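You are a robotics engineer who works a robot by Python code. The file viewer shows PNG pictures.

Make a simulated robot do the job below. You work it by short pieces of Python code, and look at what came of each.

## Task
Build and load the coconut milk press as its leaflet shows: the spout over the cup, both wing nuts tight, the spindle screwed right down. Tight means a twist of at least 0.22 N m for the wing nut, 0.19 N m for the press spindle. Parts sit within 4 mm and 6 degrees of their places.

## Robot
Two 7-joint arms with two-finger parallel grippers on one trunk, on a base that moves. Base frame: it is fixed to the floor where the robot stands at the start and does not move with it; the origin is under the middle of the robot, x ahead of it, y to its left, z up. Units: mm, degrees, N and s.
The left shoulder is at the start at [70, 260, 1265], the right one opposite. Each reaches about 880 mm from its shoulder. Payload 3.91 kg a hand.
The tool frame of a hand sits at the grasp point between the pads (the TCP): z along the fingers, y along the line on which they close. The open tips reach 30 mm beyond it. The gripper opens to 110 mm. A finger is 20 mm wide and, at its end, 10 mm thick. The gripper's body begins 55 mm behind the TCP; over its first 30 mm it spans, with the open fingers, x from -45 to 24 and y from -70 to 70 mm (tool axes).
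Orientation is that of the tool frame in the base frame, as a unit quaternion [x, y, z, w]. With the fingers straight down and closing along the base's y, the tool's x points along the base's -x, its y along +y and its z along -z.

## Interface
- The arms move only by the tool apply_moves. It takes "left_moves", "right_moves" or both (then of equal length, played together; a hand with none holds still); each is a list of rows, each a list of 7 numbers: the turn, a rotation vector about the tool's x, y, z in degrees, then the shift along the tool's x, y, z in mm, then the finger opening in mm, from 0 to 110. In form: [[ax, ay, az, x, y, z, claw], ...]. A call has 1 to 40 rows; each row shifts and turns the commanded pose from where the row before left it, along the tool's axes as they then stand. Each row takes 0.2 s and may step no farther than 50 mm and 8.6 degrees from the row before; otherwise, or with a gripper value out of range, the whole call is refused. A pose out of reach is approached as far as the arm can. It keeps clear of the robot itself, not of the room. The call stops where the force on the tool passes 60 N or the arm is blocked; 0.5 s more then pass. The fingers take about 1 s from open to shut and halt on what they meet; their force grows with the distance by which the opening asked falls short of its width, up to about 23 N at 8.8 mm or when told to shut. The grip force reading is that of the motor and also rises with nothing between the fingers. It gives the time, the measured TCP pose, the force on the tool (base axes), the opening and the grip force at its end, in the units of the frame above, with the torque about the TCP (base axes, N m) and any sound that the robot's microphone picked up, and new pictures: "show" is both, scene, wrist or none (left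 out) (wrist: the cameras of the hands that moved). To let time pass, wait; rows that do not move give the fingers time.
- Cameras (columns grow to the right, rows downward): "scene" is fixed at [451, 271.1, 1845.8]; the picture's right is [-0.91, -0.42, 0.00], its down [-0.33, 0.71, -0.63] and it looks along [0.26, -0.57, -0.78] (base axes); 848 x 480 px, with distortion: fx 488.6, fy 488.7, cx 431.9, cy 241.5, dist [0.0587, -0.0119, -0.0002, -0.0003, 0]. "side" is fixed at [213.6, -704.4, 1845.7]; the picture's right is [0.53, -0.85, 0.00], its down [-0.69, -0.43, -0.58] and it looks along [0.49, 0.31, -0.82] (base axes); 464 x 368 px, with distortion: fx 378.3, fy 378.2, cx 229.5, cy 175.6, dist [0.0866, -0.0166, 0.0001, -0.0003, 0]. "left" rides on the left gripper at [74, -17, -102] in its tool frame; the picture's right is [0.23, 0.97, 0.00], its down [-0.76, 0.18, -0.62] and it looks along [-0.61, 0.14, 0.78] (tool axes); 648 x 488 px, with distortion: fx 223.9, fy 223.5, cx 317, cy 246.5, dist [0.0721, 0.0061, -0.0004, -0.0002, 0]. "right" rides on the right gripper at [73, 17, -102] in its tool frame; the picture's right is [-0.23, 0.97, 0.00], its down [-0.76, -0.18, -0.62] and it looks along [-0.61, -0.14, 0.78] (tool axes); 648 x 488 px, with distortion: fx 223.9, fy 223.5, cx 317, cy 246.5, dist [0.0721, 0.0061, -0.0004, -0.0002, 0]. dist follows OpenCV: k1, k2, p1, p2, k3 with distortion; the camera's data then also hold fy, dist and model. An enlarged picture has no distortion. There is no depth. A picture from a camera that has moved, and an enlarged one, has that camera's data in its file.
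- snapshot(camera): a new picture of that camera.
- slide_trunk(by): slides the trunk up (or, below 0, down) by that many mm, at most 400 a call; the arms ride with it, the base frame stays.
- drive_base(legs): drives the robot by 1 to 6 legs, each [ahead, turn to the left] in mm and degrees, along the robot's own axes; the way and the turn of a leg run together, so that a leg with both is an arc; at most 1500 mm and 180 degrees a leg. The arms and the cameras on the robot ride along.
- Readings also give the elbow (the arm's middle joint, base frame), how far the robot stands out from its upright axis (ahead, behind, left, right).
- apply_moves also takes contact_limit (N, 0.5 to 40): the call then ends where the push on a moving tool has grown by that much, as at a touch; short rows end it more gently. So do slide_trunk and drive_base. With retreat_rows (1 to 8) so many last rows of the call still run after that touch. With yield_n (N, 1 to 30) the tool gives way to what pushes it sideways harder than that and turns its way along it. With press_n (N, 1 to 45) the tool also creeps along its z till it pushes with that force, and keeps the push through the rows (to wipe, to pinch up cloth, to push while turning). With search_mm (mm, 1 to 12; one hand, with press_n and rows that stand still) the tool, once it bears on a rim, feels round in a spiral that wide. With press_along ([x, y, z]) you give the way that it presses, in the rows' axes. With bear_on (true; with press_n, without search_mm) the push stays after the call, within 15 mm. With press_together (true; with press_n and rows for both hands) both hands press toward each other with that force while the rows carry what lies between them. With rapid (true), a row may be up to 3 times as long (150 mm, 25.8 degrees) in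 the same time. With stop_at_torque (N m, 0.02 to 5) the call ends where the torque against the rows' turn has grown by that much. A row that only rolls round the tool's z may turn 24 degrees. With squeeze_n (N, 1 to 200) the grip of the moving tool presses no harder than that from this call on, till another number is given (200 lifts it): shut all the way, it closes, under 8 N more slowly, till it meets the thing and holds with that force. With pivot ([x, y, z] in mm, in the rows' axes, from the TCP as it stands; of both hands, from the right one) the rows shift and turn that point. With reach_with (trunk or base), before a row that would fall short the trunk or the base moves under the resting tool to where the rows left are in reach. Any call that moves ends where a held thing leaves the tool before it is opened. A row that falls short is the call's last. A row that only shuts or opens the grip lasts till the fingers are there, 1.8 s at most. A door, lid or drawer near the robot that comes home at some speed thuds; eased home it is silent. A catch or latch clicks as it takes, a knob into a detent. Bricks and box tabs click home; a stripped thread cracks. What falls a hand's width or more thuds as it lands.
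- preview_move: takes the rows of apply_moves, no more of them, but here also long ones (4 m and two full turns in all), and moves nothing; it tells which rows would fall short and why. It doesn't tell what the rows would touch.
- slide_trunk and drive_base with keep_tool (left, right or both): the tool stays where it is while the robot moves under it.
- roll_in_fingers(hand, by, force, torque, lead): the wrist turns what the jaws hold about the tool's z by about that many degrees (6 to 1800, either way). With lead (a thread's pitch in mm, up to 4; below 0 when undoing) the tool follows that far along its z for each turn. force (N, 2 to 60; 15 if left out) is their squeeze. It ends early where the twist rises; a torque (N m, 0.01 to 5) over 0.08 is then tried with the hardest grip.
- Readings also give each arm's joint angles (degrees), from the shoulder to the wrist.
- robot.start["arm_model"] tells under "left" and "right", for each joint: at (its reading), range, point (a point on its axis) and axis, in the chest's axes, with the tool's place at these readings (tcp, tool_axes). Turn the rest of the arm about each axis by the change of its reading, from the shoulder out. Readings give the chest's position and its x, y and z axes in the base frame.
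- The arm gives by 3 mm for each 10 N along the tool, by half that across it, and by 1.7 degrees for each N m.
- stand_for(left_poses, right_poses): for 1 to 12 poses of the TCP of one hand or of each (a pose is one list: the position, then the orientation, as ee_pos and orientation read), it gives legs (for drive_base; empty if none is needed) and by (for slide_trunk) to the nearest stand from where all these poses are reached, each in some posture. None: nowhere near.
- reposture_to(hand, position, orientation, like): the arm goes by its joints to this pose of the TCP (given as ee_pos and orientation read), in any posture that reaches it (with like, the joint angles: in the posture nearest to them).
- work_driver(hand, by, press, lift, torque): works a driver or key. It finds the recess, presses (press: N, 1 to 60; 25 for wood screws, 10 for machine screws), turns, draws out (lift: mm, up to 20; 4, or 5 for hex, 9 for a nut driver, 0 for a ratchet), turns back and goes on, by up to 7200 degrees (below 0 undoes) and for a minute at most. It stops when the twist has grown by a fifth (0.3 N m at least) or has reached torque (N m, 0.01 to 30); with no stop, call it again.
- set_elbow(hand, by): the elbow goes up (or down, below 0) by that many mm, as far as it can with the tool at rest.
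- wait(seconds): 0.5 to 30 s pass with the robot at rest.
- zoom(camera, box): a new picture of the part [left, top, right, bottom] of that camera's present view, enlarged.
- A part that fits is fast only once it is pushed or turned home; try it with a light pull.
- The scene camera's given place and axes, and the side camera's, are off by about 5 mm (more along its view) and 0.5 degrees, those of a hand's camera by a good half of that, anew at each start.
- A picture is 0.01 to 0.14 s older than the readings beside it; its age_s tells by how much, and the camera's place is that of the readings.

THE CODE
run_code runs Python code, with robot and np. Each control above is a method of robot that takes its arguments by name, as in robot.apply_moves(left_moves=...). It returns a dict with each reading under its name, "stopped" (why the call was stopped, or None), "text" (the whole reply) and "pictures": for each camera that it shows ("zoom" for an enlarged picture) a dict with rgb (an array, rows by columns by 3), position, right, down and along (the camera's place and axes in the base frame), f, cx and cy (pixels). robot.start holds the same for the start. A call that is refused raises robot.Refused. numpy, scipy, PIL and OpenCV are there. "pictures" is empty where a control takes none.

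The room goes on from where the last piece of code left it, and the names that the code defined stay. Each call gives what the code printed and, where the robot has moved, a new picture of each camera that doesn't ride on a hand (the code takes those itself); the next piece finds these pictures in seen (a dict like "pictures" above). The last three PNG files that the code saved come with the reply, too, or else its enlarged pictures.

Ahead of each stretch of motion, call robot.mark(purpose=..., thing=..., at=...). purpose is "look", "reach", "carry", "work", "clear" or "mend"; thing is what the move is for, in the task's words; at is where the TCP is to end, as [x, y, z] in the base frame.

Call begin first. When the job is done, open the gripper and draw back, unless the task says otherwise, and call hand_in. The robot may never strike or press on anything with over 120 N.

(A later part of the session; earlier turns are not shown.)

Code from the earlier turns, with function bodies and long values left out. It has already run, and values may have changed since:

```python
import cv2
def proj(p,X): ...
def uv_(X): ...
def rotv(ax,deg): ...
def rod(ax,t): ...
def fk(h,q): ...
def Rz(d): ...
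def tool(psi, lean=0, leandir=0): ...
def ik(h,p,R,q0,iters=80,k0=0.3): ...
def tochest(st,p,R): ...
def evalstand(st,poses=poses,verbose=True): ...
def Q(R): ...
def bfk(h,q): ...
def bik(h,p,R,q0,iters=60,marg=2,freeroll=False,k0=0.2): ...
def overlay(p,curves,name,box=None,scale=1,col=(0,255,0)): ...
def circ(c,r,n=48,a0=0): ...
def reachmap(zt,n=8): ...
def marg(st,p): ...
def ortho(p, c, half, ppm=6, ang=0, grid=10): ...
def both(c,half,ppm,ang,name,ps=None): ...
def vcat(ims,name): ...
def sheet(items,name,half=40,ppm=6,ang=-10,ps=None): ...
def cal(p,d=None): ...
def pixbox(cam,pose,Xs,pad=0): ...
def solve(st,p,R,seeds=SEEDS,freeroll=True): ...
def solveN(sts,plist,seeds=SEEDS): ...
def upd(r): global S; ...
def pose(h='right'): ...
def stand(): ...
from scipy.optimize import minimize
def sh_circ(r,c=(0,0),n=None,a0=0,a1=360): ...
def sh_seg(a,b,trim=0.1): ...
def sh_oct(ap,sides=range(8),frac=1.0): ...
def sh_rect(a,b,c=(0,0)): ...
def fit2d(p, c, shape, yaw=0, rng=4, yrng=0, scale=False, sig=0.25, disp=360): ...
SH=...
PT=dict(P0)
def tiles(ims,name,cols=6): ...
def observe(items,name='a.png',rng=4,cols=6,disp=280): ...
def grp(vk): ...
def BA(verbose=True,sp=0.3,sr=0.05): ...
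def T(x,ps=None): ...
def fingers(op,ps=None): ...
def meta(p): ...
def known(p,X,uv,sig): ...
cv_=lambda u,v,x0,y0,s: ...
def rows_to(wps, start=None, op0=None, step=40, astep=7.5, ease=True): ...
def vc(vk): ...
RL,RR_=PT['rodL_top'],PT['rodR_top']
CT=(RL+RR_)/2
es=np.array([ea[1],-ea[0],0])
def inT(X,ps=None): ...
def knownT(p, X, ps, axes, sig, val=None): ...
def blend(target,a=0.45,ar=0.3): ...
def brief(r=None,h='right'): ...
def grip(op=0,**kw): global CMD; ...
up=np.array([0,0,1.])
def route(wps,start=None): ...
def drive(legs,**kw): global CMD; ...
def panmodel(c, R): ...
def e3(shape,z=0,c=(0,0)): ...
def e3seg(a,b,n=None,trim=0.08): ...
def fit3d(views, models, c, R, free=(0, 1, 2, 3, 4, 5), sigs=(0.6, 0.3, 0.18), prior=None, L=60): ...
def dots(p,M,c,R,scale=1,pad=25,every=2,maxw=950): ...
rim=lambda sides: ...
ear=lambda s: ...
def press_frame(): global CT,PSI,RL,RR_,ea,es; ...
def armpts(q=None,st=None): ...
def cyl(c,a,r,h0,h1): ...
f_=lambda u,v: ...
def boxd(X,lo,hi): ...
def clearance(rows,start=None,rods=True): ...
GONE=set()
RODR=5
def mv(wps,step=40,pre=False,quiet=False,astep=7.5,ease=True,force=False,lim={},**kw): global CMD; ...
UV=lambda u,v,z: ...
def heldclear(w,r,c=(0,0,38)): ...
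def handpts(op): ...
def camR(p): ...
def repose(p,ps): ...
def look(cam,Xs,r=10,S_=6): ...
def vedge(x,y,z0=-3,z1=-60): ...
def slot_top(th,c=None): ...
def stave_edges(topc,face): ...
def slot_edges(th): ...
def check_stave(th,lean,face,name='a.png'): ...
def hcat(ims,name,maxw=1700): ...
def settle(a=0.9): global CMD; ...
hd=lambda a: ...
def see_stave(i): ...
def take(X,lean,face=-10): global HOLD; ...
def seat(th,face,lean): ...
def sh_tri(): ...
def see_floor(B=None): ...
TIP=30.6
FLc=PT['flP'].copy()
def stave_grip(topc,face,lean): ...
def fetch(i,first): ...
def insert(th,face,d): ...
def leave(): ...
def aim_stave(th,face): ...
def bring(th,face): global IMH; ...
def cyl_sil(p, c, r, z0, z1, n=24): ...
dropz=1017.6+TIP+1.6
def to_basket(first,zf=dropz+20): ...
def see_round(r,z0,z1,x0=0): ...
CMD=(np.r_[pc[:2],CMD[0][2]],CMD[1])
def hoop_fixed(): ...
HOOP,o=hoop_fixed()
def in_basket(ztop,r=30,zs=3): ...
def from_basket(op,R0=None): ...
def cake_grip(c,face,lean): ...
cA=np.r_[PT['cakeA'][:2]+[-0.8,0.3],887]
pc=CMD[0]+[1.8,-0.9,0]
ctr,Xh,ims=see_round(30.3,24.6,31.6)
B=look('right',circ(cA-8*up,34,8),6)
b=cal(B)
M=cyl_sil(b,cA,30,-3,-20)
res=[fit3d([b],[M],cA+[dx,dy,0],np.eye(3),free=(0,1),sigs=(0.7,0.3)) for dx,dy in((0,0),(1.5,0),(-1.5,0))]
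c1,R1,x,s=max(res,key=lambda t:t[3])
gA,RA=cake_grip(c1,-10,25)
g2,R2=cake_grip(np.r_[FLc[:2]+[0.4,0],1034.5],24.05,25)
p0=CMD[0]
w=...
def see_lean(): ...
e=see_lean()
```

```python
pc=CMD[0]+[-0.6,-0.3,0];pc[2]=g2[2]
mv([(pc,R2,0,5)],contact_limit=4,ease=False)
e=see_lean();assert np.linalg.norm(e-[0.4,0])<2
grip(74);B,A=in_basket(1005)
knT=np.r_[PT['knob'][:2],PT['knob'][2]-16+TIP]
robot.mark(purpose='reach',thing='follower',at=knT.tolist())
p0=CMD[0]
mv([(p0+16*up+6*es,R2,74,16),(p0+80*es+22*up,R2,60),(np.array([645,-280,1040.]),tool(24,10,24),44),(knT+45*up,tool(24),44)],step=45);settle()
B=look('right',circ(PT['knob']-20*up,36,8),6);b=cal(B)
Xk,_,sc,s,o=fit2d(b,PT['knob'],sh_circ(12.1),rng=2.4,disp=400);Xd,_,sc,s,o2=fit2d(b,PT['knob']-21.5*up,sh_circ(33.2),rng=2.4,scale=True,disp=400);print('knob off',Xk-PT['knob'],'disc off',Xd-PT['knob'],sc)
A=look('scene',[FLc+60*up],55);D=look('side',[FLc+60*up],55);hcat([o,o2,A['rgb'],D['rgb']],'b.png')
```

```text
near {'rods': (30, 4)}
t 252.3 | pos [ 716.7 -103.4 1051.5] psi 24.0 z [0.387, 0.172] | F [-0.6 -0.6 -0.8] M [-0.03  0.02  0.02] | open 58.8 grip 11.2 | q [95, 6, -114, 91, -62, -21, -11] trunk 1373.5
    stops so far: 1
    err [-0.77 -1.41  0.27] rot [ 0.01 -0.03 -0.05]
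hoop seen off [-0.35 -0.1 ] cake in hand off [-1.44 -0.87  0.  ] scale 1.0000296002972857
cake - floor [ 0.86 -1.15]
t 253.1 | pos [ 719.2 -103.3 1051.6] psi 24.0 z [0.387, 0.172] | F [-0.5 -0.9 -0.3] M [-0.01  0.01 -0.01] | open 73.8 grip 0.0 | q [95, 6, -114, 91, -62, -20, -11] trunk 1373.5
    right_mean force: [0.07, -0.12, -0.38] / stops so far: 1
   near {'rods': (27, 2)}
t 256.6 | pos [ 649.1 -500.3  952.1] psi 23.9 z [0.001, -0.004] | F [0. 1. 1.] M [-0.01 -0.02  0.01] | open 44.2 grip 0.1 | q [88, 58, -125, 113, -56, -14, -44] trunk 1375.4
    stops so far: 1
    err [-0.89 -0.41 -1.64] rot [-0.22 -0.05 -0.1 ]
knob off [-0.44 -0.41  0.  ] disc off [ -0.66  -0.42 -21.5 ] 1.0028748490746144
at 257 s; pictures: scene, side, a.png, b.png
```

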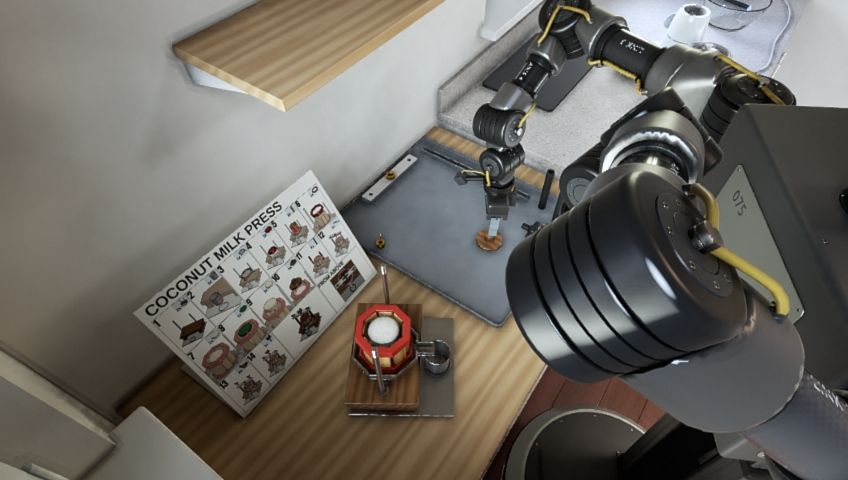

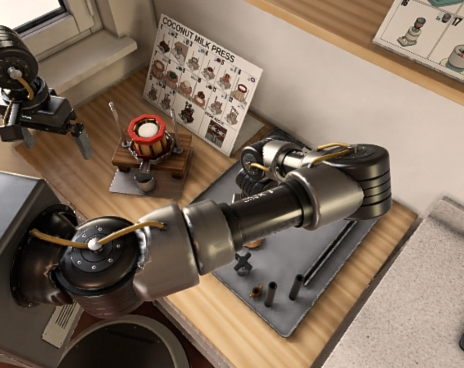

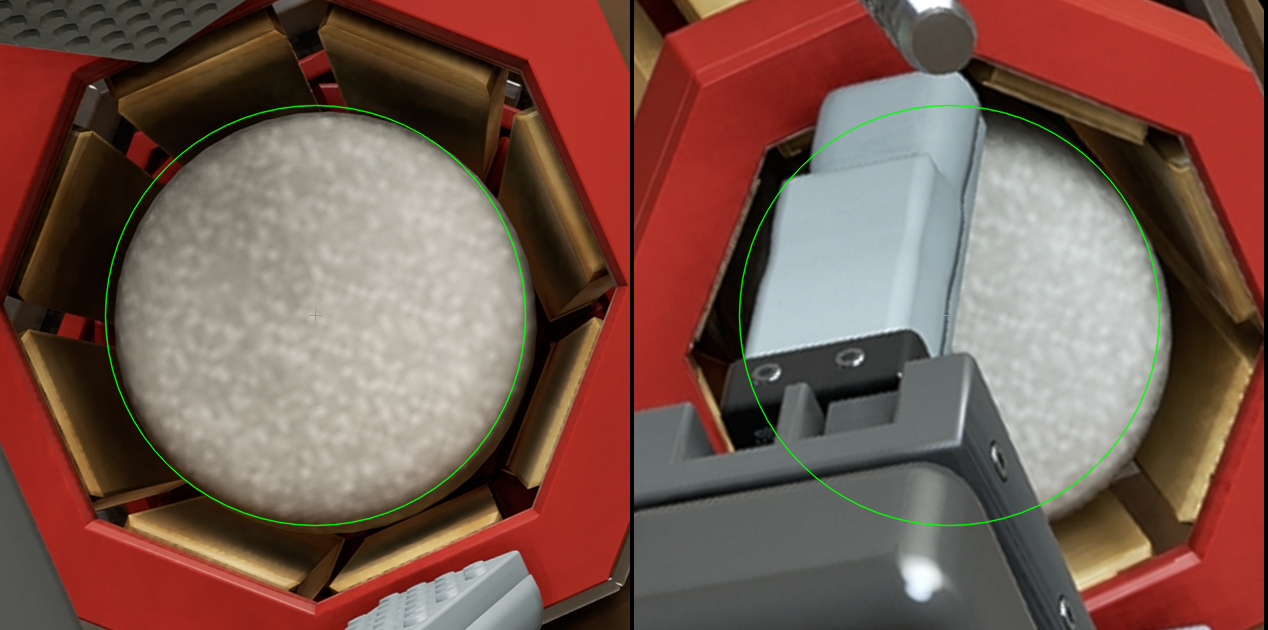

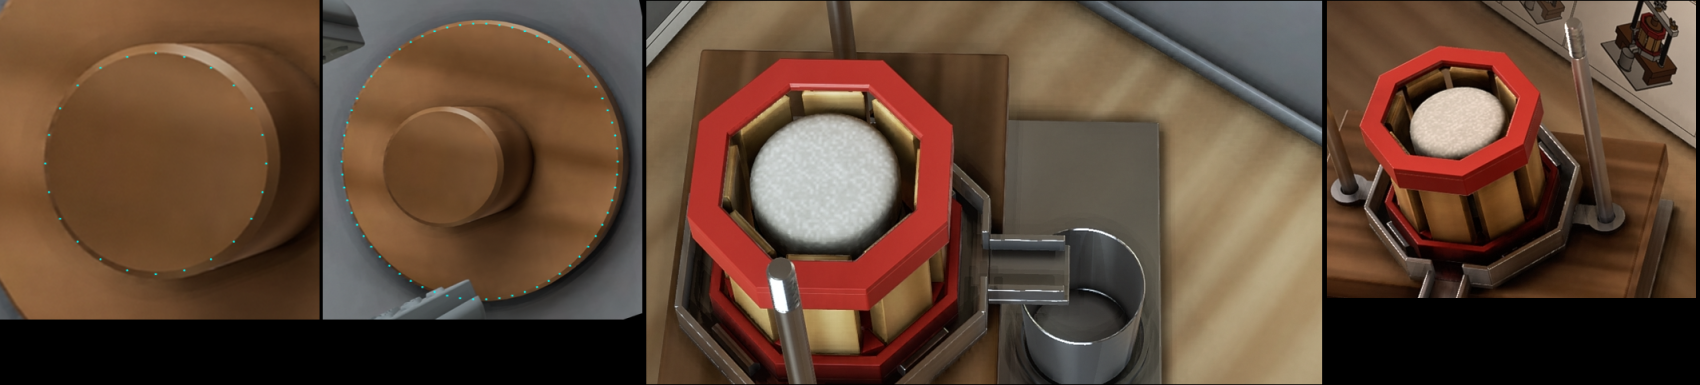

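```python
knT=np.r_[(Xk[:2]+Xd[:2])/2,PT['knob'][2]-16+TIP]
mv([(knT+12*up,tool(24),42),(knT,tool(24),42,6)],step=17)
grip(0,squeeze_n=200);settle(0.5)
robot.mark(purpose='carry',thing='follower',at=np.r_[FLc[:2],1051].tolist())
p0=CMD[0];R2=tool(24.05)
w=[(p0+[0,10,60],R2,0,30),(np.array([640,-280,1066.]),R2,0),(np.array([640,-150,1086.]),R2,0),(np.r_[FLc[:2],1086],R2,0),(np.r_[FLc[:2],1070],R2,0,8)]
print('part to rods',heldclear(w,36,(0,0,25)));mv(w);settle()
def see_fol():
    B=look('right',np.vstack([circ(T([0,0,36]),40,8),circ(HOOP,56,8)]),4);ps=B['tool'];b=cal(B)
    Xh,yh,_,s,o=fit2d(b,HOOP,SH['hoop'][0],24.1,3.2,0.6,disp=480)
    c=T([0,0,36.1],ps);Xd,_,sc,s,o2=fit2d(b,c,sh_circ(33.3),rng=2.4,scale=True,disp=480)
    print('hoop seen off',(Xh-HOOP)[:2],'disc in hand',inT(Xd,ps),'scale',sc);e=(Xd-(FLc+Xh-HOOP))[:2];print('disc - floor',e);hcat([o,o2],'a.png');return e
e=see_fol()
```

```text
t 257.9 | pos [ 651.1 -498.9  910.5] psi 23.9 z [-0.001, 0.004] | F [0.2 0.3 0.8] M [-0.01  0.    0.05] | open 41.9 grip 0.1 | q [82, 56, -125, 107, -50, -16, -48] trunk 1375.4
    stops so far: 1
    err [1.66 1.41 1.76] rot [ 0.22  0.05 -0.1 ]
t 258.7 | pos [ 650.4 -500.3  911.4] psi 23.9 z [-0.001, 0.004] | F [0.4 0.3 1. ] M [ 0.02  0.01 -0.03] | open 24.7 grip 23.5 | q [82, 56, -125, 107, -50, -16, -48] trunk 1375.4
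    right_mean force: [0.25, -0.16, 0.22] / stops so far: 1
part to rods 43.699434180570876
   near {'rods': (35, 18)}
t 262.8 | pos [ 725.3  -95.9 1068.5] psi 24.0 z [0.002, 0.002] | F [ 0.1  0.1 -0.1] M [ 0.    0.   -0.01] | open 24.7 grip 23.2 | q [98, -2, -118, 65, -67, 19, -26] trunk 1373.4
    stops so far: 1
    err [-0.14  2.96 -1.5 ] rot [ 0.14 -0.09 -0.04]
hoop seen off [0.22 0.44] disc in hand [-0.28  0.63 36.1 ] scale 1.011850838553137
disc - floor [-0.54  1.68]
at 263 s; pictures: scene, side, a.png
```

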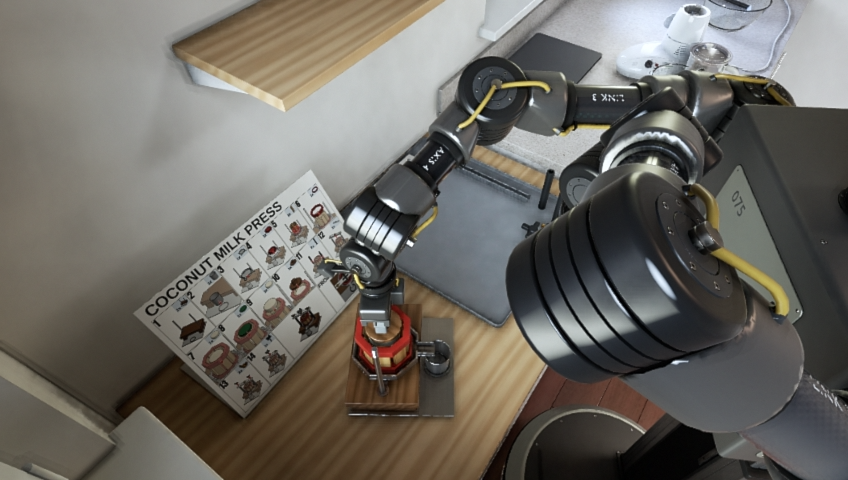

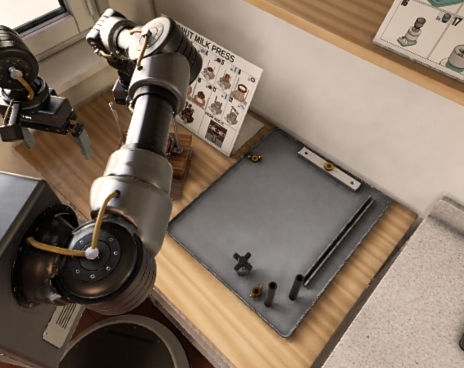

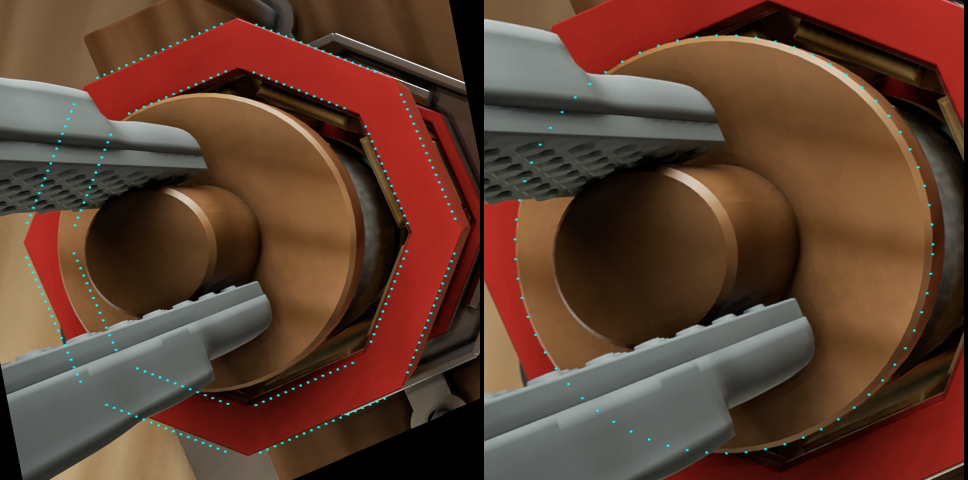

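```python
pc=CMD[0]+[2.1,-1.4,0]
mv([(pc-1*up,R2,0,3),(np.r_[pc[:2],1047],R2,0,3)],contact_limit=4,ease=False)
B=look('right',circ(HOOP,56,8),4);b=cal(B);zt=B['tool'][0][2]-38.3
Xh,yh,_,s,o=fit2d(b,HOOP,SH['hoop'][0],24.1,3.2,0.6,disp=480);Xd,_,sc,s,o2=fit2d(b,np.r_[FLc[:2],zt],sh_circ(33.1),rng=3,disp=480)
print('disc top z',zt,'hoop seen off',Xh-HOOP,'disc - floor',Xd-(FLc+Xh-HOOP));hcat([o,o2],'a.png')
```

```text
near {'rods': (26, 8)}
t 264.7 | pos [ 724.8  -96.7 1056.1] psi 24.0 z [-0.0, 0.002] | F [-0.7 -0.1  0.5] M [0.03 0.02 0.03] | open 24.7 grip 23.3 | q [96, -3, -119, 64, -66, 18, -26] trunk 1373.3
    stops so far: 1 / stopped in row 7 (right hand): TOUCH
    err [-2.41  0.8   9.1 ] rot [ 0.11  0.02 -0.04]
disc top z 1018.1771075399813 hoop seen off [-0.76  0.34  0.  ] disc - floor [-0.4   1.24 70.59]
at 265 s; pictures: scene, side, a.png
```

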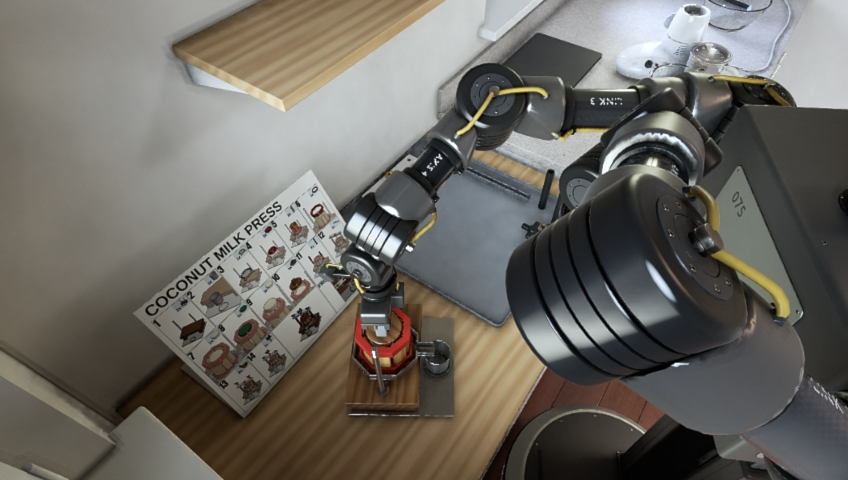

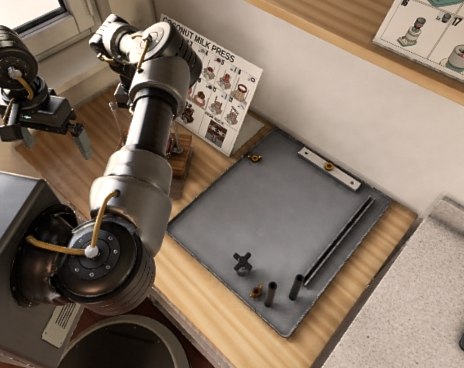

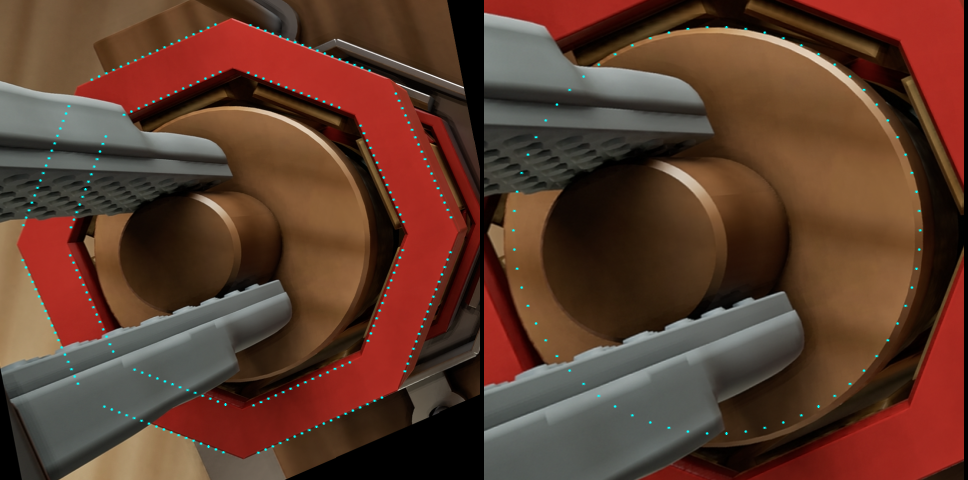

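```python
p0=CMD[0]
mv([(p0+[2.0,0.2,0.6],R2,0,3)],ease=False)
grip(40)
B=look('right',circ(HOOP,56,8),4);b=cal(B)
Xh,yh,_,s,o=fit2d(b,HOOP,SH['hoop'][0],24.1,3.2,0.6,disp=480);Xd,_,sc,s,o2=fit2d(b,np.r_[FLc[:2],1017.8],np.vstack([sh_circ(33.1),sh_circ(34,a0=150,a1=260,n=30)]),rng=3,disp=480)
print('hoop seen off',Xh-HOOP,'disc - floor',Xd-(FLc+Xh-HOOP));hcat([o,o2],'a.png')
st=stand()
pl=[(PT['slvA']+[0,0,-5],tool(0)),(PT['slvA']+[0,0,60],tool(0)),(PT['slvB']+[0,0,-5],tool(0)),(PT['slvB']+[0,0,60],tool(0)),(RL+[0,0,135],tool(24)),(RL+[0,0,-45],tool(24)),(RR_+[0,0,135],tool(24)),(RR_+[0,0,-45],tool(24))]
sts=[(st[0],st[1],h,z) for h in(12,15,19,24,28,32) for z in (1380,1425)]
print('A,Ah,B,Bh,Lhi,Llo,Rhi,Rlo')
for s_,row in zip(sts,solveN(sts,pl)): print(s_[2:],np.round(row).astype(int).tolist())
```

```text
near {'rods': (27, 1)}
t 265.2 | pos [ 728.7  -98.8 1057.1] psi 23.9 z [0.001, -0.006] | F [-0.3  0.4 -0.2] M [ 0.02  0.01 -0.03] | open 24.7 grip 23.2 | q [96, -3, -120, 63, -66, 19, -27] trunk 1373.3
    stops so far: 1
    err [ 1.9 -2.3  0.4] rot [-0.34 -0.07 -0.15]
t 265.8 | pos [ 727.9  -97.6 1058.6] psi 23.9 z [0.001, -0.006] | F [1.  0.4 0.1] M [ 0.03  0.   -0.03] | open 40.5 grip 0.0 | q [96, -3, -120, 63, -66, 19, -27] trunk 1373.4
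    right_mean force: [-0.27, -0.05, -0.32] / stops so far: 1
hoop seen off [-0.74 -0.3   0.  ] disc - floor [ 2.51  0.78 70.22]
A,Ah,B,Bh,Lhi,Llo,Rhi,Rlo
(12, 1380) [17, 6, 15, 5, -34, -32, 15, 15]
(12, 1425) [24, 14, 21, 12, -27, -38, 15, 15]
(15, 1380) [19, 0, 13, 5, -8, -10, 14, 15]
(15, 1425) [27, 15, 20, 11, -5, -16, 15, 16]
(19, 1380) [0, 0, 0, 0, 6, 7, 14, 16]
(19, 1425) [0, 0, 18, 0, 7, 5, 15, 16]
(24, 1380) [0, 0, 0, 0, 15, 15, 14, 16]
(24, 1425) [0, 0, 0, 0, 16, 15, 14, 17]
(28, 1380) [0, 0, 0, 0, 16, 16, 13, 16]
(28, 1425) [0, 0, 0, 0, 16, 16, 14, 17]
(32, 1380) [0, 0, 0, 0, 15, 16, 12, 15]
(32, 1425) [0, 0, 0, 0, 16, 17, 13, 17]
at 266 s; pictures: scene, side, a.png
```

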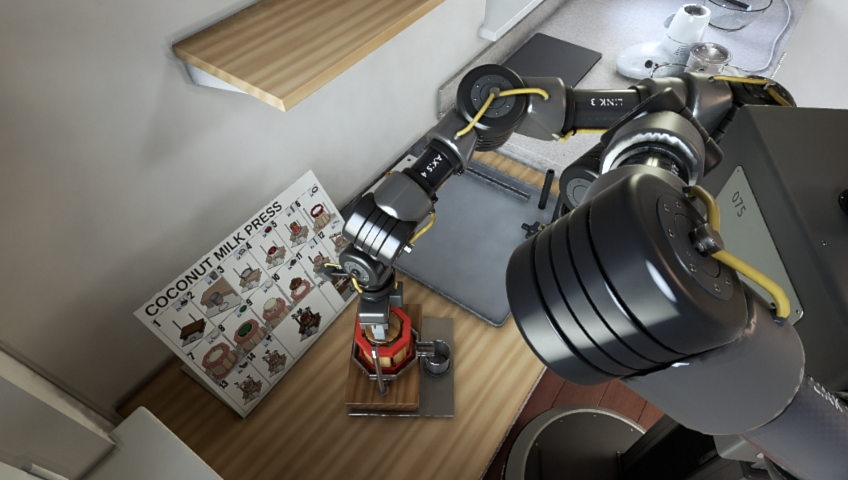

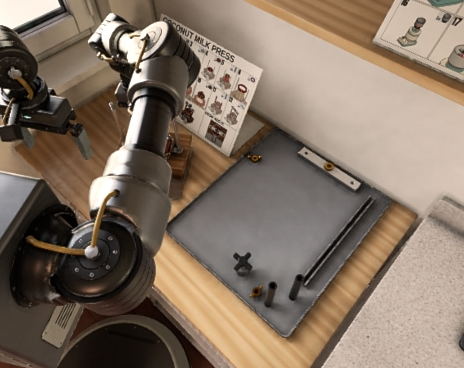

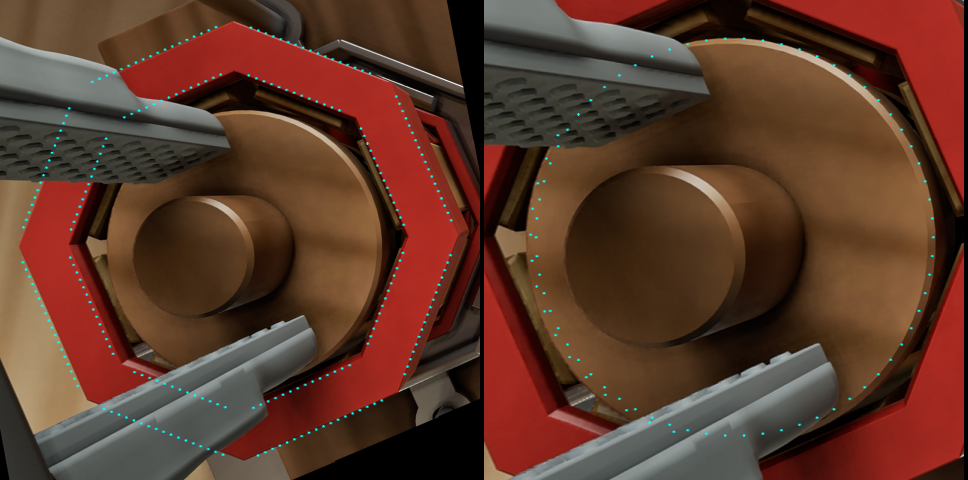

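```python
BN=PT['bar_nut']
pz={'A':(PT['slvA']+3*up,tool(0)),'Ah':(PT['slvA']+45*up,tool(0)),'B':(PT['slvB']+3*up,tool(0)),'Bh':(PT['slvB']+45*up,tool(0)),'Lhi':(RL+142*up,tool(24)),'Llo':(RL-40*up,tool(24)),'Rhi':(RR_+142*up,tool(24)),
'bar30':(BN+[-12,2,22],tool(-10,30,-10)),'barP':(CT+[-11,-5,55],tool(24,30,24)),'nutA':(PT['nutA']+20*up,tool(30)),'nutB':(PT['nutB']+20*up,tool(-10)),'nutBh':(PT['nutB']+70*up,tool(-10)),'Ln':(RL+25*up,tool(24)),'Rn':(RR_+25*up,tool(24)),'spin':(PT['spin']+15*up,tool(0)),'spinh':(PT['spin']+80*up,tool(0)),'C':(CT+30*up,tool(24))}
sts=[(st[0],st[1],h,z) for z in (1375,1425) for h in(14,16,19,21,23,26,30)]
print(' '*10,' '.join(f'{k:>5s}' for k in pz))
for s_,row in zip(sts,solveN(sts,list(pz.values()))): print(s_[2:],' '.join(f'{x:5.0f}' for x in row))
for k in ['A','Ah','B','Bh','nutB','spin','spinh']: print(k,np.round(solve((st[0],st[1],19,1425),*pz[k])[0]),np.round(solve((st[0],st[1],23,1425),*pz[k])[0]))
```

```text
A    Ah     B    Bh   Lhi   Llo   Rhi bar30  barP  nutA  nutB nutBh    Ln    Rn  spin spinh     C
(14, 1375)    16     8    12     7   -16   -16    14    13    18   -42    25    17   -12    15    17    10    12
(16, 1375)     0     0    11     0    -2    -2    14    22    18   -30    24    16     2    15    17     8    15
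(19, 1375)     0     0     0     0     6     7    14    32    18    -8    22    15     8    15    16     6    16
(21, 1375)     0     0     0     0    10    11    14    37    17     3    22    14    12    15    14     5    16
(23, 1375)     0     0     0     0    13    15    14    41    17    13    21    13    15    15    13     4    16
(26, 1375)     0     0     0     0    16    16    13    46    16    23    20     0    16    15    12     3    16
(30, 1375)     0     0     0     0    15    16    12    51    15    23     0     0    16    14    11     0    16
(14, 1425)    25    17    19    13   -13   -23    15   -19    18   -58    33    25   -15    15    22    15    12
(16, 1425)    27    19    18    12     1    -8    15   -11    18   -51    32    24     1    15    23    15    15
(19, 1425)     0     0    17     0     7     5    15     9    18   -35    31    22     7    16    23    13    16
(21, 1425)     0     0     0     0    11    10    15    14    17   -24    30    22    11    16    22    12    16
(23, 1425)     0     0     0     0    15    14    14    23    17   -14    29    21    15    16    21    11    16
(26, 1425)     0     0     0     0    16    16    14    32    17     4    29    20    16    16    20    10    16
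(30, 1425)     0     0     0     0    16    16    13    39    16    20    28     0    16    15    19     9    16
A [ 48.  89. -87. 116. -54. -17. -50.] [  58.   94. -103.  117.  -48.  -16.  -51.]
Ah [ 53.  92. -85. 120. -61. -14. -46.] [  67.   99. -102.  122.  -58.  -14.  -48.]
B [ 44.  87. -87. 127. -54. -26. -40.] [  52.   93. -102.  128.  -46.  -27.  -42.]
Bh [ 50.  91. -85. 133. -62. -23. -35.] [ 45.  97. -87. 134. -54. -23. -38.]
nutB [ 32.  73. -85. 113. -45. -32. -35.] [ 27.  77. -86. 115. -38. -32. -36.]
spin [ 56.  67. -99. 121. -60. -31. -24.] [ 45.  72. -89. 123. -59. -32. -26.]
spinh [  68.   70. -101.  131.  -70.  -26.  -14.] [  67.   76. -104.  133.  -66.  -28.  -15.]
at 266 s; pictures: none, as the robot has not moved
```

```python
slT=PT['slvA']+3*up
robot.mark(purpose='reach',thing='sleeve',at=slT.tolist())
p0=CMD[0]
mv([(np.r_[p0[:2],1082],R2,40,13),(np.array([645,-140,1084.]),R2,38),(np.array([650,-300,1075.]),R2,38)],ease=False)
drive([[0,-5]])
mv([(slT+[15,30,55],tool(24),36),(slT+42*up,tool(24),36)]);settle()
B=look('right',[PT['slvA'],PT['slvA']-60*up],20);b=cal(B);Xs,_,sc,s,o=fit2d(b,PT['slvA'],SH['slvA'][0],rng=3,disp=400);print('sleeve off',Xs-PT['slvA']);hcat([o],'a.png')
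```

```text
near {'rods': (34, 1)}
t 268.4 | pos [ 649.9 -301.2 1074. ] psi 24.5 z [0.002, 0.002] | F [ 0.5 -0.9  0.2] M [0. 0. 0.] | open 37.5 grip 0.0 | q [101, 31, -115, 116, -69, 0, -12] trunk 1371.8
    stops so far: 1
    err [-0.1 -1.2 -1. ] rot [ 0.14 -0.09  0.44]
t 269.9 | pos [ 644.1 -347.  1073.4] psi 19.6 z [-0.001, 0.004] | F [ 0.6 -0.3 -0.2] M [ 0.02 -0.01  0.01] | open 37.5 grip 0.0 | q [101, 31, -115, 116, -69, 0, -12] trunk 1371.8
    stops so far: 1
base [139.4, -247.9, 13.9] [ 180.71 -219.61    0.  ]
   near {'sleeves': (20, 9)}
t 272.9 | pos [ 562.1 -669.1 1038.9] psi 23.9 z [0.003, -0.004] | F [ 0.4 -0.4  0.3] M [ 0.02  0.02 -0.01] | open 36.6 grip 0.1 | q [104, 87, -122, 124, -74, -10, -64] trunk 1377.2
    stops so far: 1
    err [-1.81  2.64  0.81] rot [-0.2  -0.16 -0.1 ]
sleeve off [-0.5   0.55  0.  ]
at 273 s; pictures: scene, side, a.png
```

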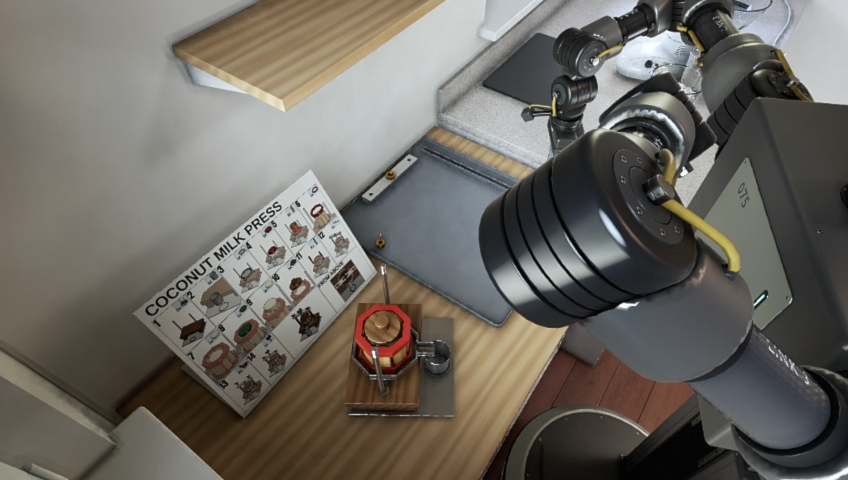

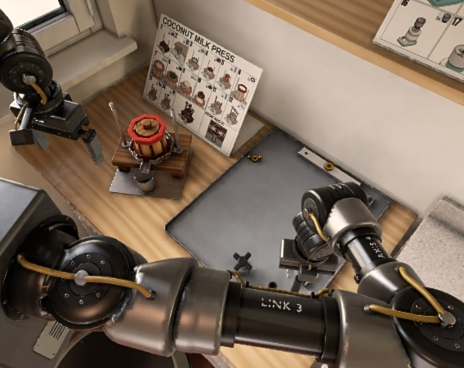

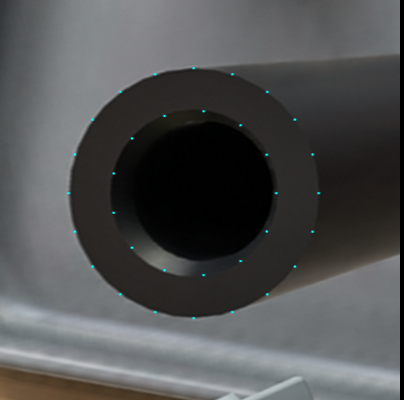

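```python
print(Xs, PT['slvA'], GONE, RODR, CMD)
from PIL import Image
for c in ['scene','side','right']:
    p=robot.snapshot(camera=c)['pictures'][c]
    Image.fromarray(p['rgb']).save(c+'.png')
```

```text
[ 563.41 -671.19  993.09] [ 563.91 -671.74  993.09] set() 5 (array([ 562.19, -668.82, 1038.86]), array([[ 0.91,  0.41,  0.  ],
       [ 0.41, -0.91, -0.  ],
       [ 0.  ,  0.  , -1.  ]]))
at 273 s; pictures: scene.png, side.png, right.png
```

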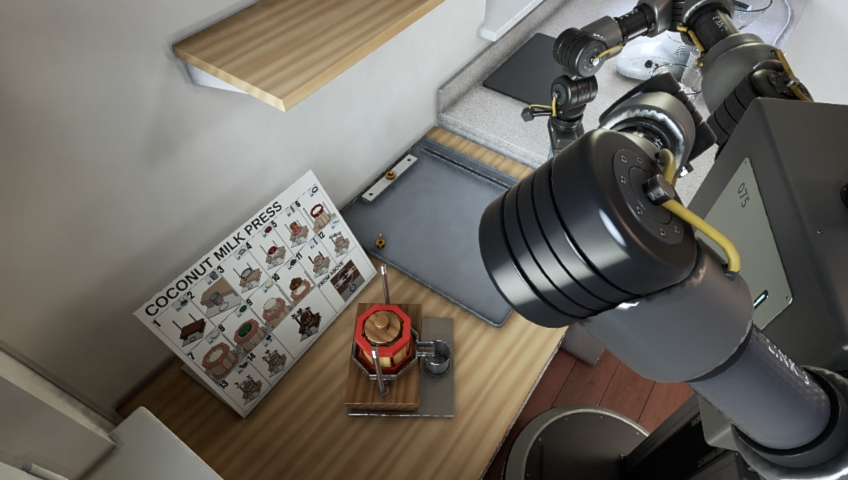

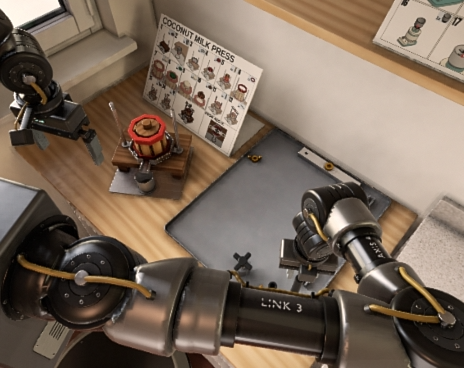

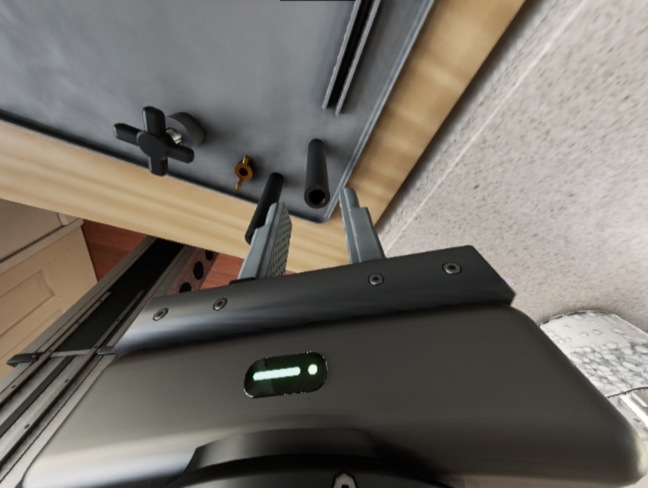

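```python
R24=tool(24)
tg=np.r_[Xs[:2],995.0]
robot.mark(purpose='reach',thing='sleeve',at=[float(x) for x in tg])
GONE.add('slvA')
mv([(tg,R24,36.6)],step=20)
pm,Rm=settle()
print(pm, inT(Xs,(pm,Rm)))
p=cal(look('right',[Xs,Xs-[0,0,130]],14)) if False else look('right',[Xs,Xs-[0,0,130]],14)
X,_,sc,s_,im=fit2d(p,Xs,np.vstack([sh_circ(10),sh_circ(5.5)]),rng=3)
print(X,inT(X,p['tool']))
hcat([im,cv2.resize(p['rgb'],None,fx=0.7,fy=0.7)],'a.png')
```

```text
near {'sleeves': (18, 3)}
t 273.9 | pos [ 564.5 -670.9  994.7] psi 23.9 z [0.001, -0.004] | F [-0.5 -0.3 -0.7] M [-0.02  0.    0.  ] | open 36.6 grip 0.0 | q [96, 84, -125, 120, -64, -14, -68] trunk 1377.2
    stops so far: 1
    err [ 1.09  0.29 -0.3 ] rot [-0.22 -0.05 -0.1 ]
[ 564.6  -671.34  994.16] [-1.03 -0.63  1.07]
[ 567.61 -669.51  993.09] [ 3.49 -0.46  1.07]
at 274 s; pictures: scene, side, a.png
```

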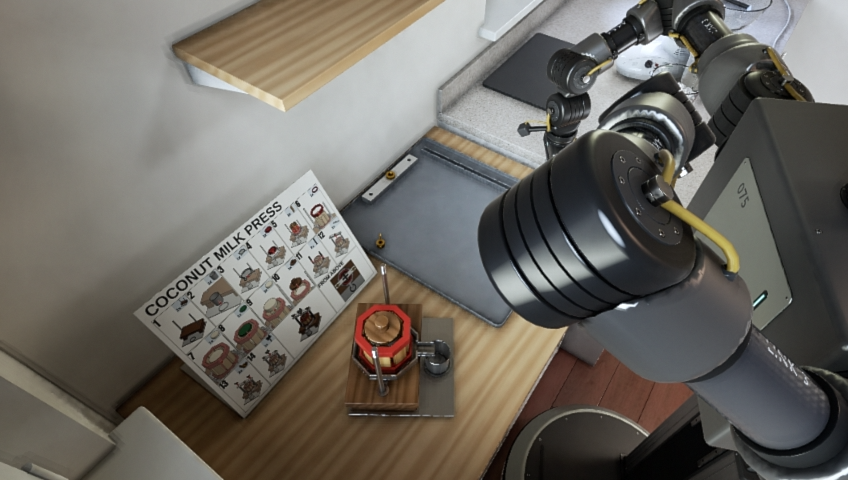

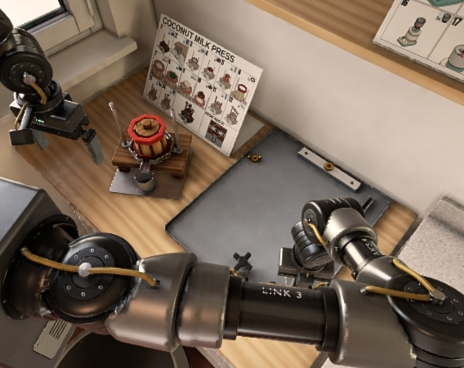

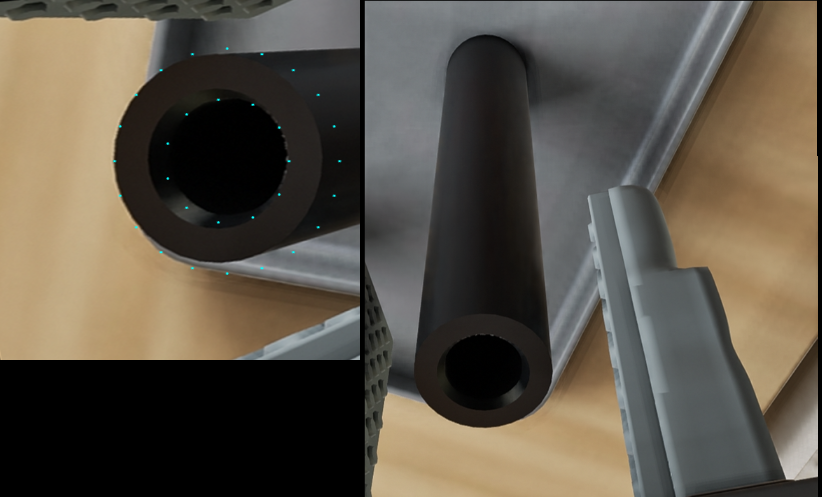

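```python
X,_,sc,s_,im=fit2d(p,Xs+[3.4,2,0],np.vstack([sh_circ(9.3),sh_circ(6.1)]),rng=3,scale=True)
print(X,sc,inT(X,p['tool']),p['position'],inT(p['position'],p['tool']),p['f'])
o=overlay(p,[circ(Xs,10),circ(Xs-[0,0,130.6],10),circ(Xs,5.5)],None,None,1)
hcat([im,o],'a.png')
```

```text
[ 566.76 -669.28  993.09] 0.9943481263771645 [ 2.81 -1.01  1.07] [ 638.2  -657.06 1097.24] [  73.08   17.28 -102.98] 1351.0
at 274 s; pictures: a.png
```

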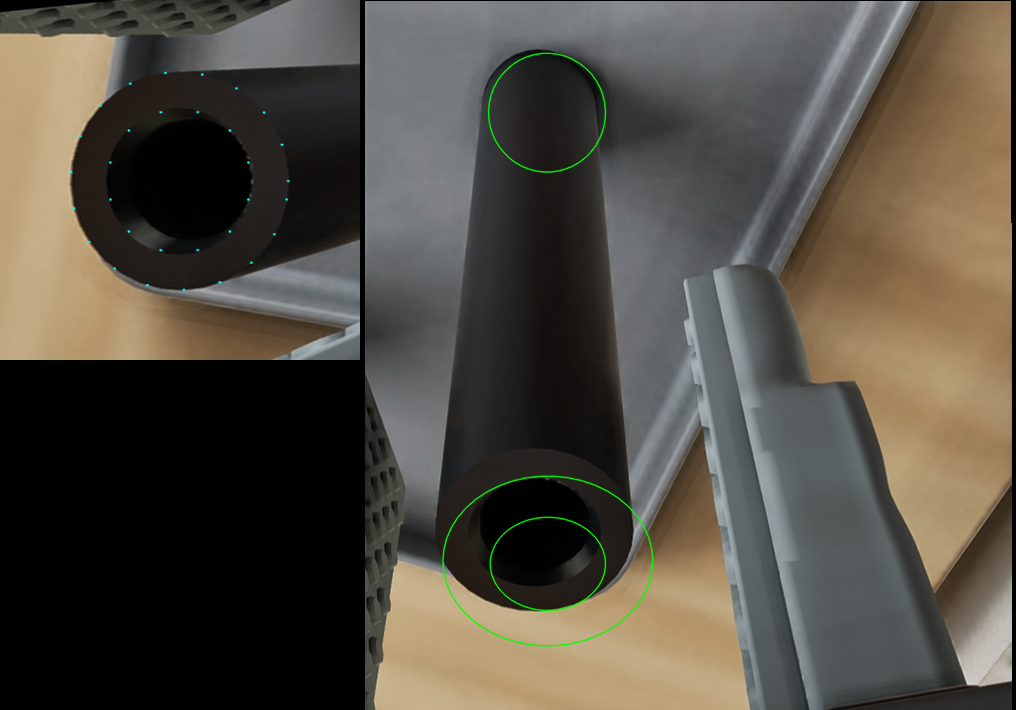

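```python
cb=np.r_[563.5,-670,862.5]
hd_=np.degrees(np.arctan2(*(p['position']-cb)[[1,0]]))
Xb,_,scb,s_,imb=fit2d(p,cb,sh_circ(9.7,a0=hd_-80,a1=hd_+80),rng=3,scale=True,sig=0.2)
print('foot',Xb,scb*9.7,inT(Xb,p['tool']))
# silhouette lines
g=np.asarray(p['rgb']).astype(np.float32).mean(2);g=cv2.GaussianBlur(np.sqrt(g+8),(0,0),1.0)
def sil_score(x,zs=np.linspace(875,975,60)):
    c=np.r_[x[:2]];r=x[2];d=p['position'][:2]-c;D=np.linalg.norm(d);a=np.arctan2(d[1],d[0]);b=np.arccos(r/D);tot=0
    for s in (1,-1):
        n=np.array([np.cos(a+s*b),np.sin(a+s*b)])
        P0=np.c_[np.tile(c+n*(r-0.2),(len(zs),1)),zs];P1=np.c_[np.tile(c+n*(r+0.2),(len(zs),1)),zs]
        u0=proj(p,P0).astype(np.float32);u1=proj(p,P1).astype(np.float32)
        tot+=np.mean(cv2.remap(g,u1[None,:,0],u1[None,:,1],cv2.INTER_LINEAR)-cv2.remap(g,u0[None,:,0],u0[None,:,1],cv2.INTER_LINEAR))
    return -tot
for x0 in (560,562,564,566):
    r=minimize(lambda y:sil_score([x0,y[0],y[1]]),[-670,9.6],method='Nelder-Mead',options=dict(initial_simplex=[[-670,9.6],[-669.5,9.6],[-670,9.9]]))
    k=(x0-p['position'][0])/(X[0]-p['position'][0])
    print(x0,r.x,r.fun,'top from that x:',p['position']+k*(X-p['position']),'r',k*9.3*sc)
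ps=look('side',[Xs,Xs-[0,0,130]],25)
hcat([imb,overlay(ps,[circ(Xs,10),circ(Xs-[0,0,130.6],10),circ(PT['slvB'],10)],None,None,1)],'a.png')
```

```text
foot [ 564.11 -669.59  862.5 ] 9.613462371560233 [  0.22  -2.39 131.65]
560 [-670.38   10.13] -4.471635818481445 top from that x: [ 560.   -670.43  983.23] r 10.122603638551968
562 [-670.04    9.87] -4.170648574829102 top from that x: [ 562.   -670.09  986.15] r 9.86369972220049
564 [-669.68    9.61] -3.9000730514526367 top from that x: [ 564.   -669.75  989.07] r 9.604795805849013
566 [-669.34    9.35] -3.5908689498901367 top from that x: [ 566.   -669.41  991.98] r 9.345891889497533
at 274 s; pictures: a.png
```

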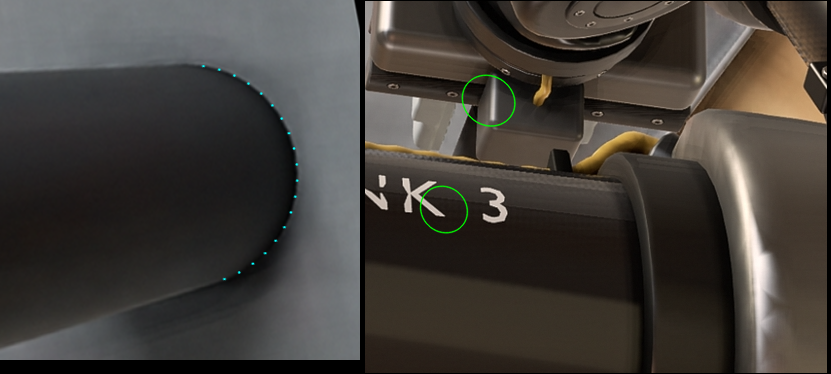

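```python
tg=np.r_[564.0,-669.6,991.5]
mv([(tg,R24,26)],quiet=True)
grip(0,squeeze_n=16)
pm,Rm=settle()
p=look('right',[T([0,0,3]),T([0,0,130])],14)
hcat([p['rgb']],'a.png');print(pm)
```

```text
near {'sleeves': (23, 1)}
t 275.5 | pos [ 564.  -670.5  992.4] psi 24.0 z [-0.001, 0.004] | F [-0.1 -0.6  0.6] M [-0.1   0.    0.01] | open 19.3 grip 15.2 | q [96, 84, -125, 119, -63, -13, -68] trunk 1377.2
    right_mean force: [0.12, -0.5, 0.36] / stops so far: 1
[ 563.94 -670.62  992.33]
at 276 s; pictures: scene, side, a.png
```

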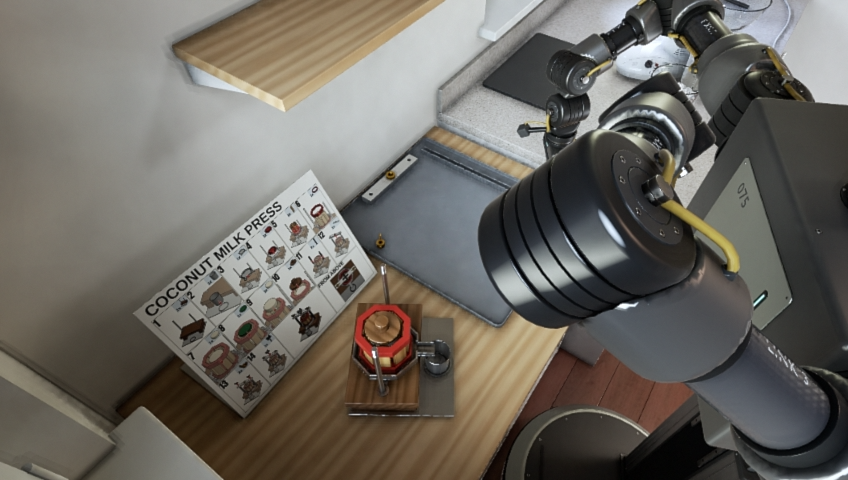

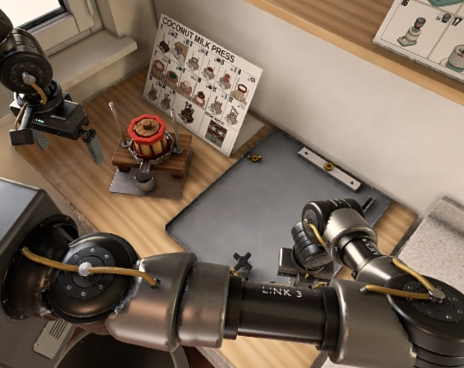

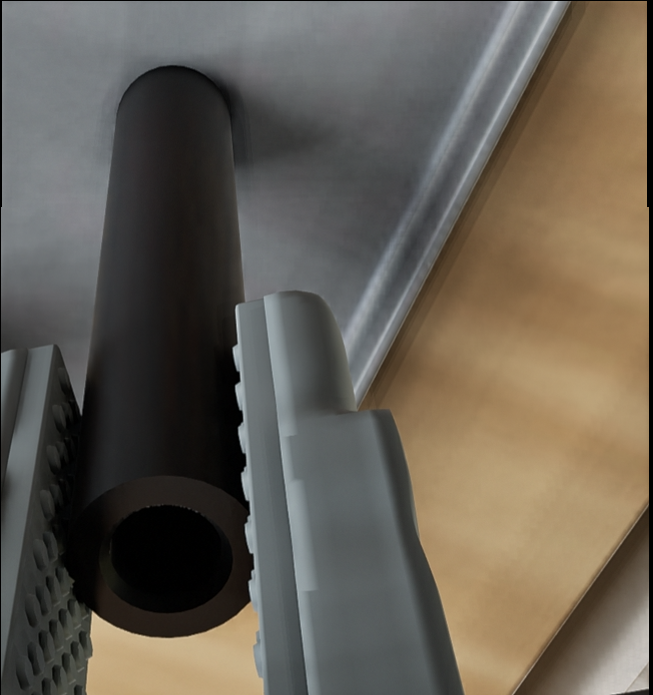

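```python
def sleeve_in_hand(p,top0=(0,0,3),r=9.62):
    # fits the silhouette, top ring and foot in the tool frame
    ps=p['tool'];ct=T(top0,ps)
    Xt,_,sct,_,im1=fit2d(p,ct,np.vstack([sh_circ(r,a0=150,a1=250),sh_circ(r,a0=-25,a1=65),sh_circ(r*0.656)]),rng=3,scale=True)
    k=1/sct;Xt=p['position']+k*(Xt-p['position'])
    cb=Xt-[0,0,126.6];h=np.degrees(np.arctan2(*(p['position']-cb)[[1,0]]))
    Xb,_,scb,_,im2=fit2d(p,cb,sh_circ(r,a0=h-80,a1=h+80),rng=4,scale=False,sig=0.2)
    print('top',inT(Xt,ps),'sc',sct,'foot',inT(Xb,ps))
    return Xt,Xb,[im1,im2]
Xt,Xb,ims=sleeve_in_hand(p);slA0=(inT(Xt,p['tool']),inT(Xb,p['tool']))
hcat(ims,'a.png')
p0=CMD[0];tg=np.r_[RR_[:2],1246]
w=[(p0+[2,1,22],R24,0,15),(p0+[45,25,110],R24,0),(np.r_[690,-440,1235],R24,0),(np.r_[750,-215,1256],R24,0),(tg,R24,0)]
mv(w,pre=True)
```

```text
top [-0.86 -1.61  3.41] sc 0.9961805922271747 foot [ -0.56  -1.54 130.01]
   near {'shelf': (32, 18), 'sleeves': (27, 1)}
20 rows
at 276 s; pictures: scene, side, a.png
```

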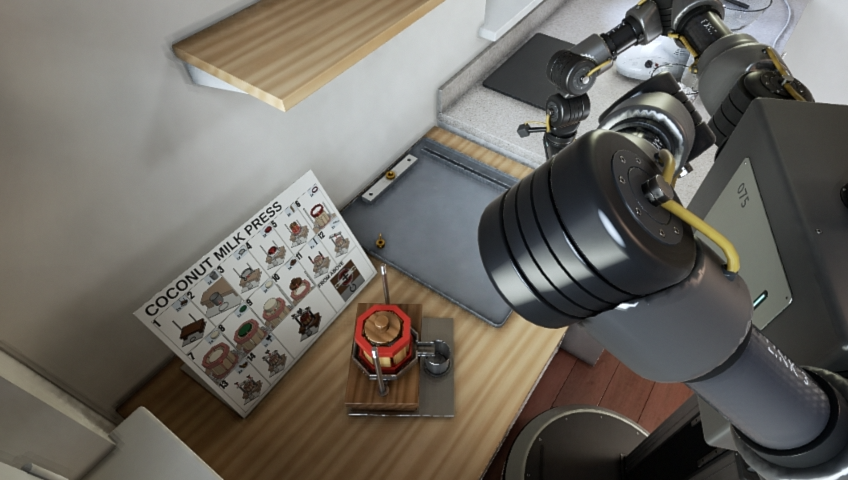

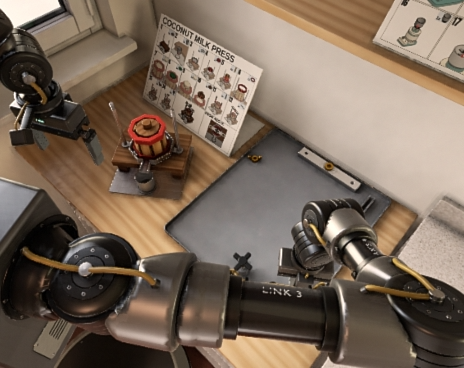

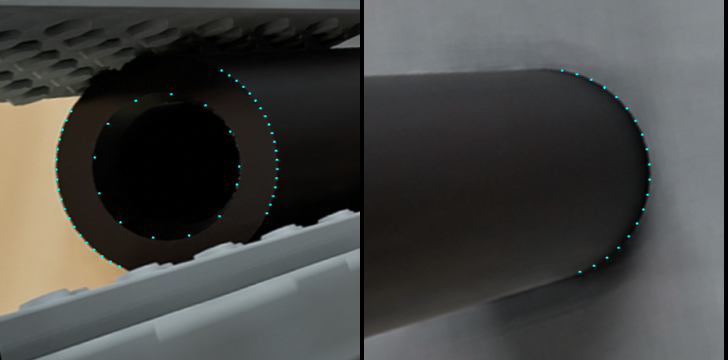

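```python
robot.mark(purpose='carry',thing='sleeve',at=[float(RR_[0]),float(RR_[1]),1058.0])
mv(w,step=42)
pm,Rm=settle()
p=look('right',[T([0,0,3]),T([0,0,130]),RR_,RR_-[0,0,60]],14)
Xt,Xb,ims=sleeve_in_hand(p)
ps=look('scene',[RR_+[0,0,50],RR_-[0,0,30]],20);pd=look('side',[RR_+[0,0,50],RR_-[0,0,30]],20)
cur=[circ(Xb,9.62),circ(RR_,5),circ(RR_-[0,0,30],5)]
hcat([overlay(p,cur,None),overlay(ps,cur,None),overlay(pd,cur,None)],'a.png');hcat(ims,'b.png')
print(Xb-RR_)
```

```text
near {'shelf': (32, 18), 'sleeves': (27, 1)}
t 279.9 | pos [ 761.5 -176.9 1246.1] psi 24.1 z [-0.001, 0.004] | F [-1.1  0.1 -0.5] M [-0.03 -0.04  0.  ] | open 18.9 grip 15.1 | q [117, -1, -124, 64, -71, 40, -36] trunk 1377.4
    stops so far: 1
    err [ 0.26 -0.77  0.1 ] rot [0.22 0.05 0.13]
top [ 0.07 -1.42  2.44] sc 1.0053378814937215 foot [ -2.81  -1.7  129.04]
[-3.36  0.71 15.83]
at 280 s; pictures: scene, side, a.png, b.png
```

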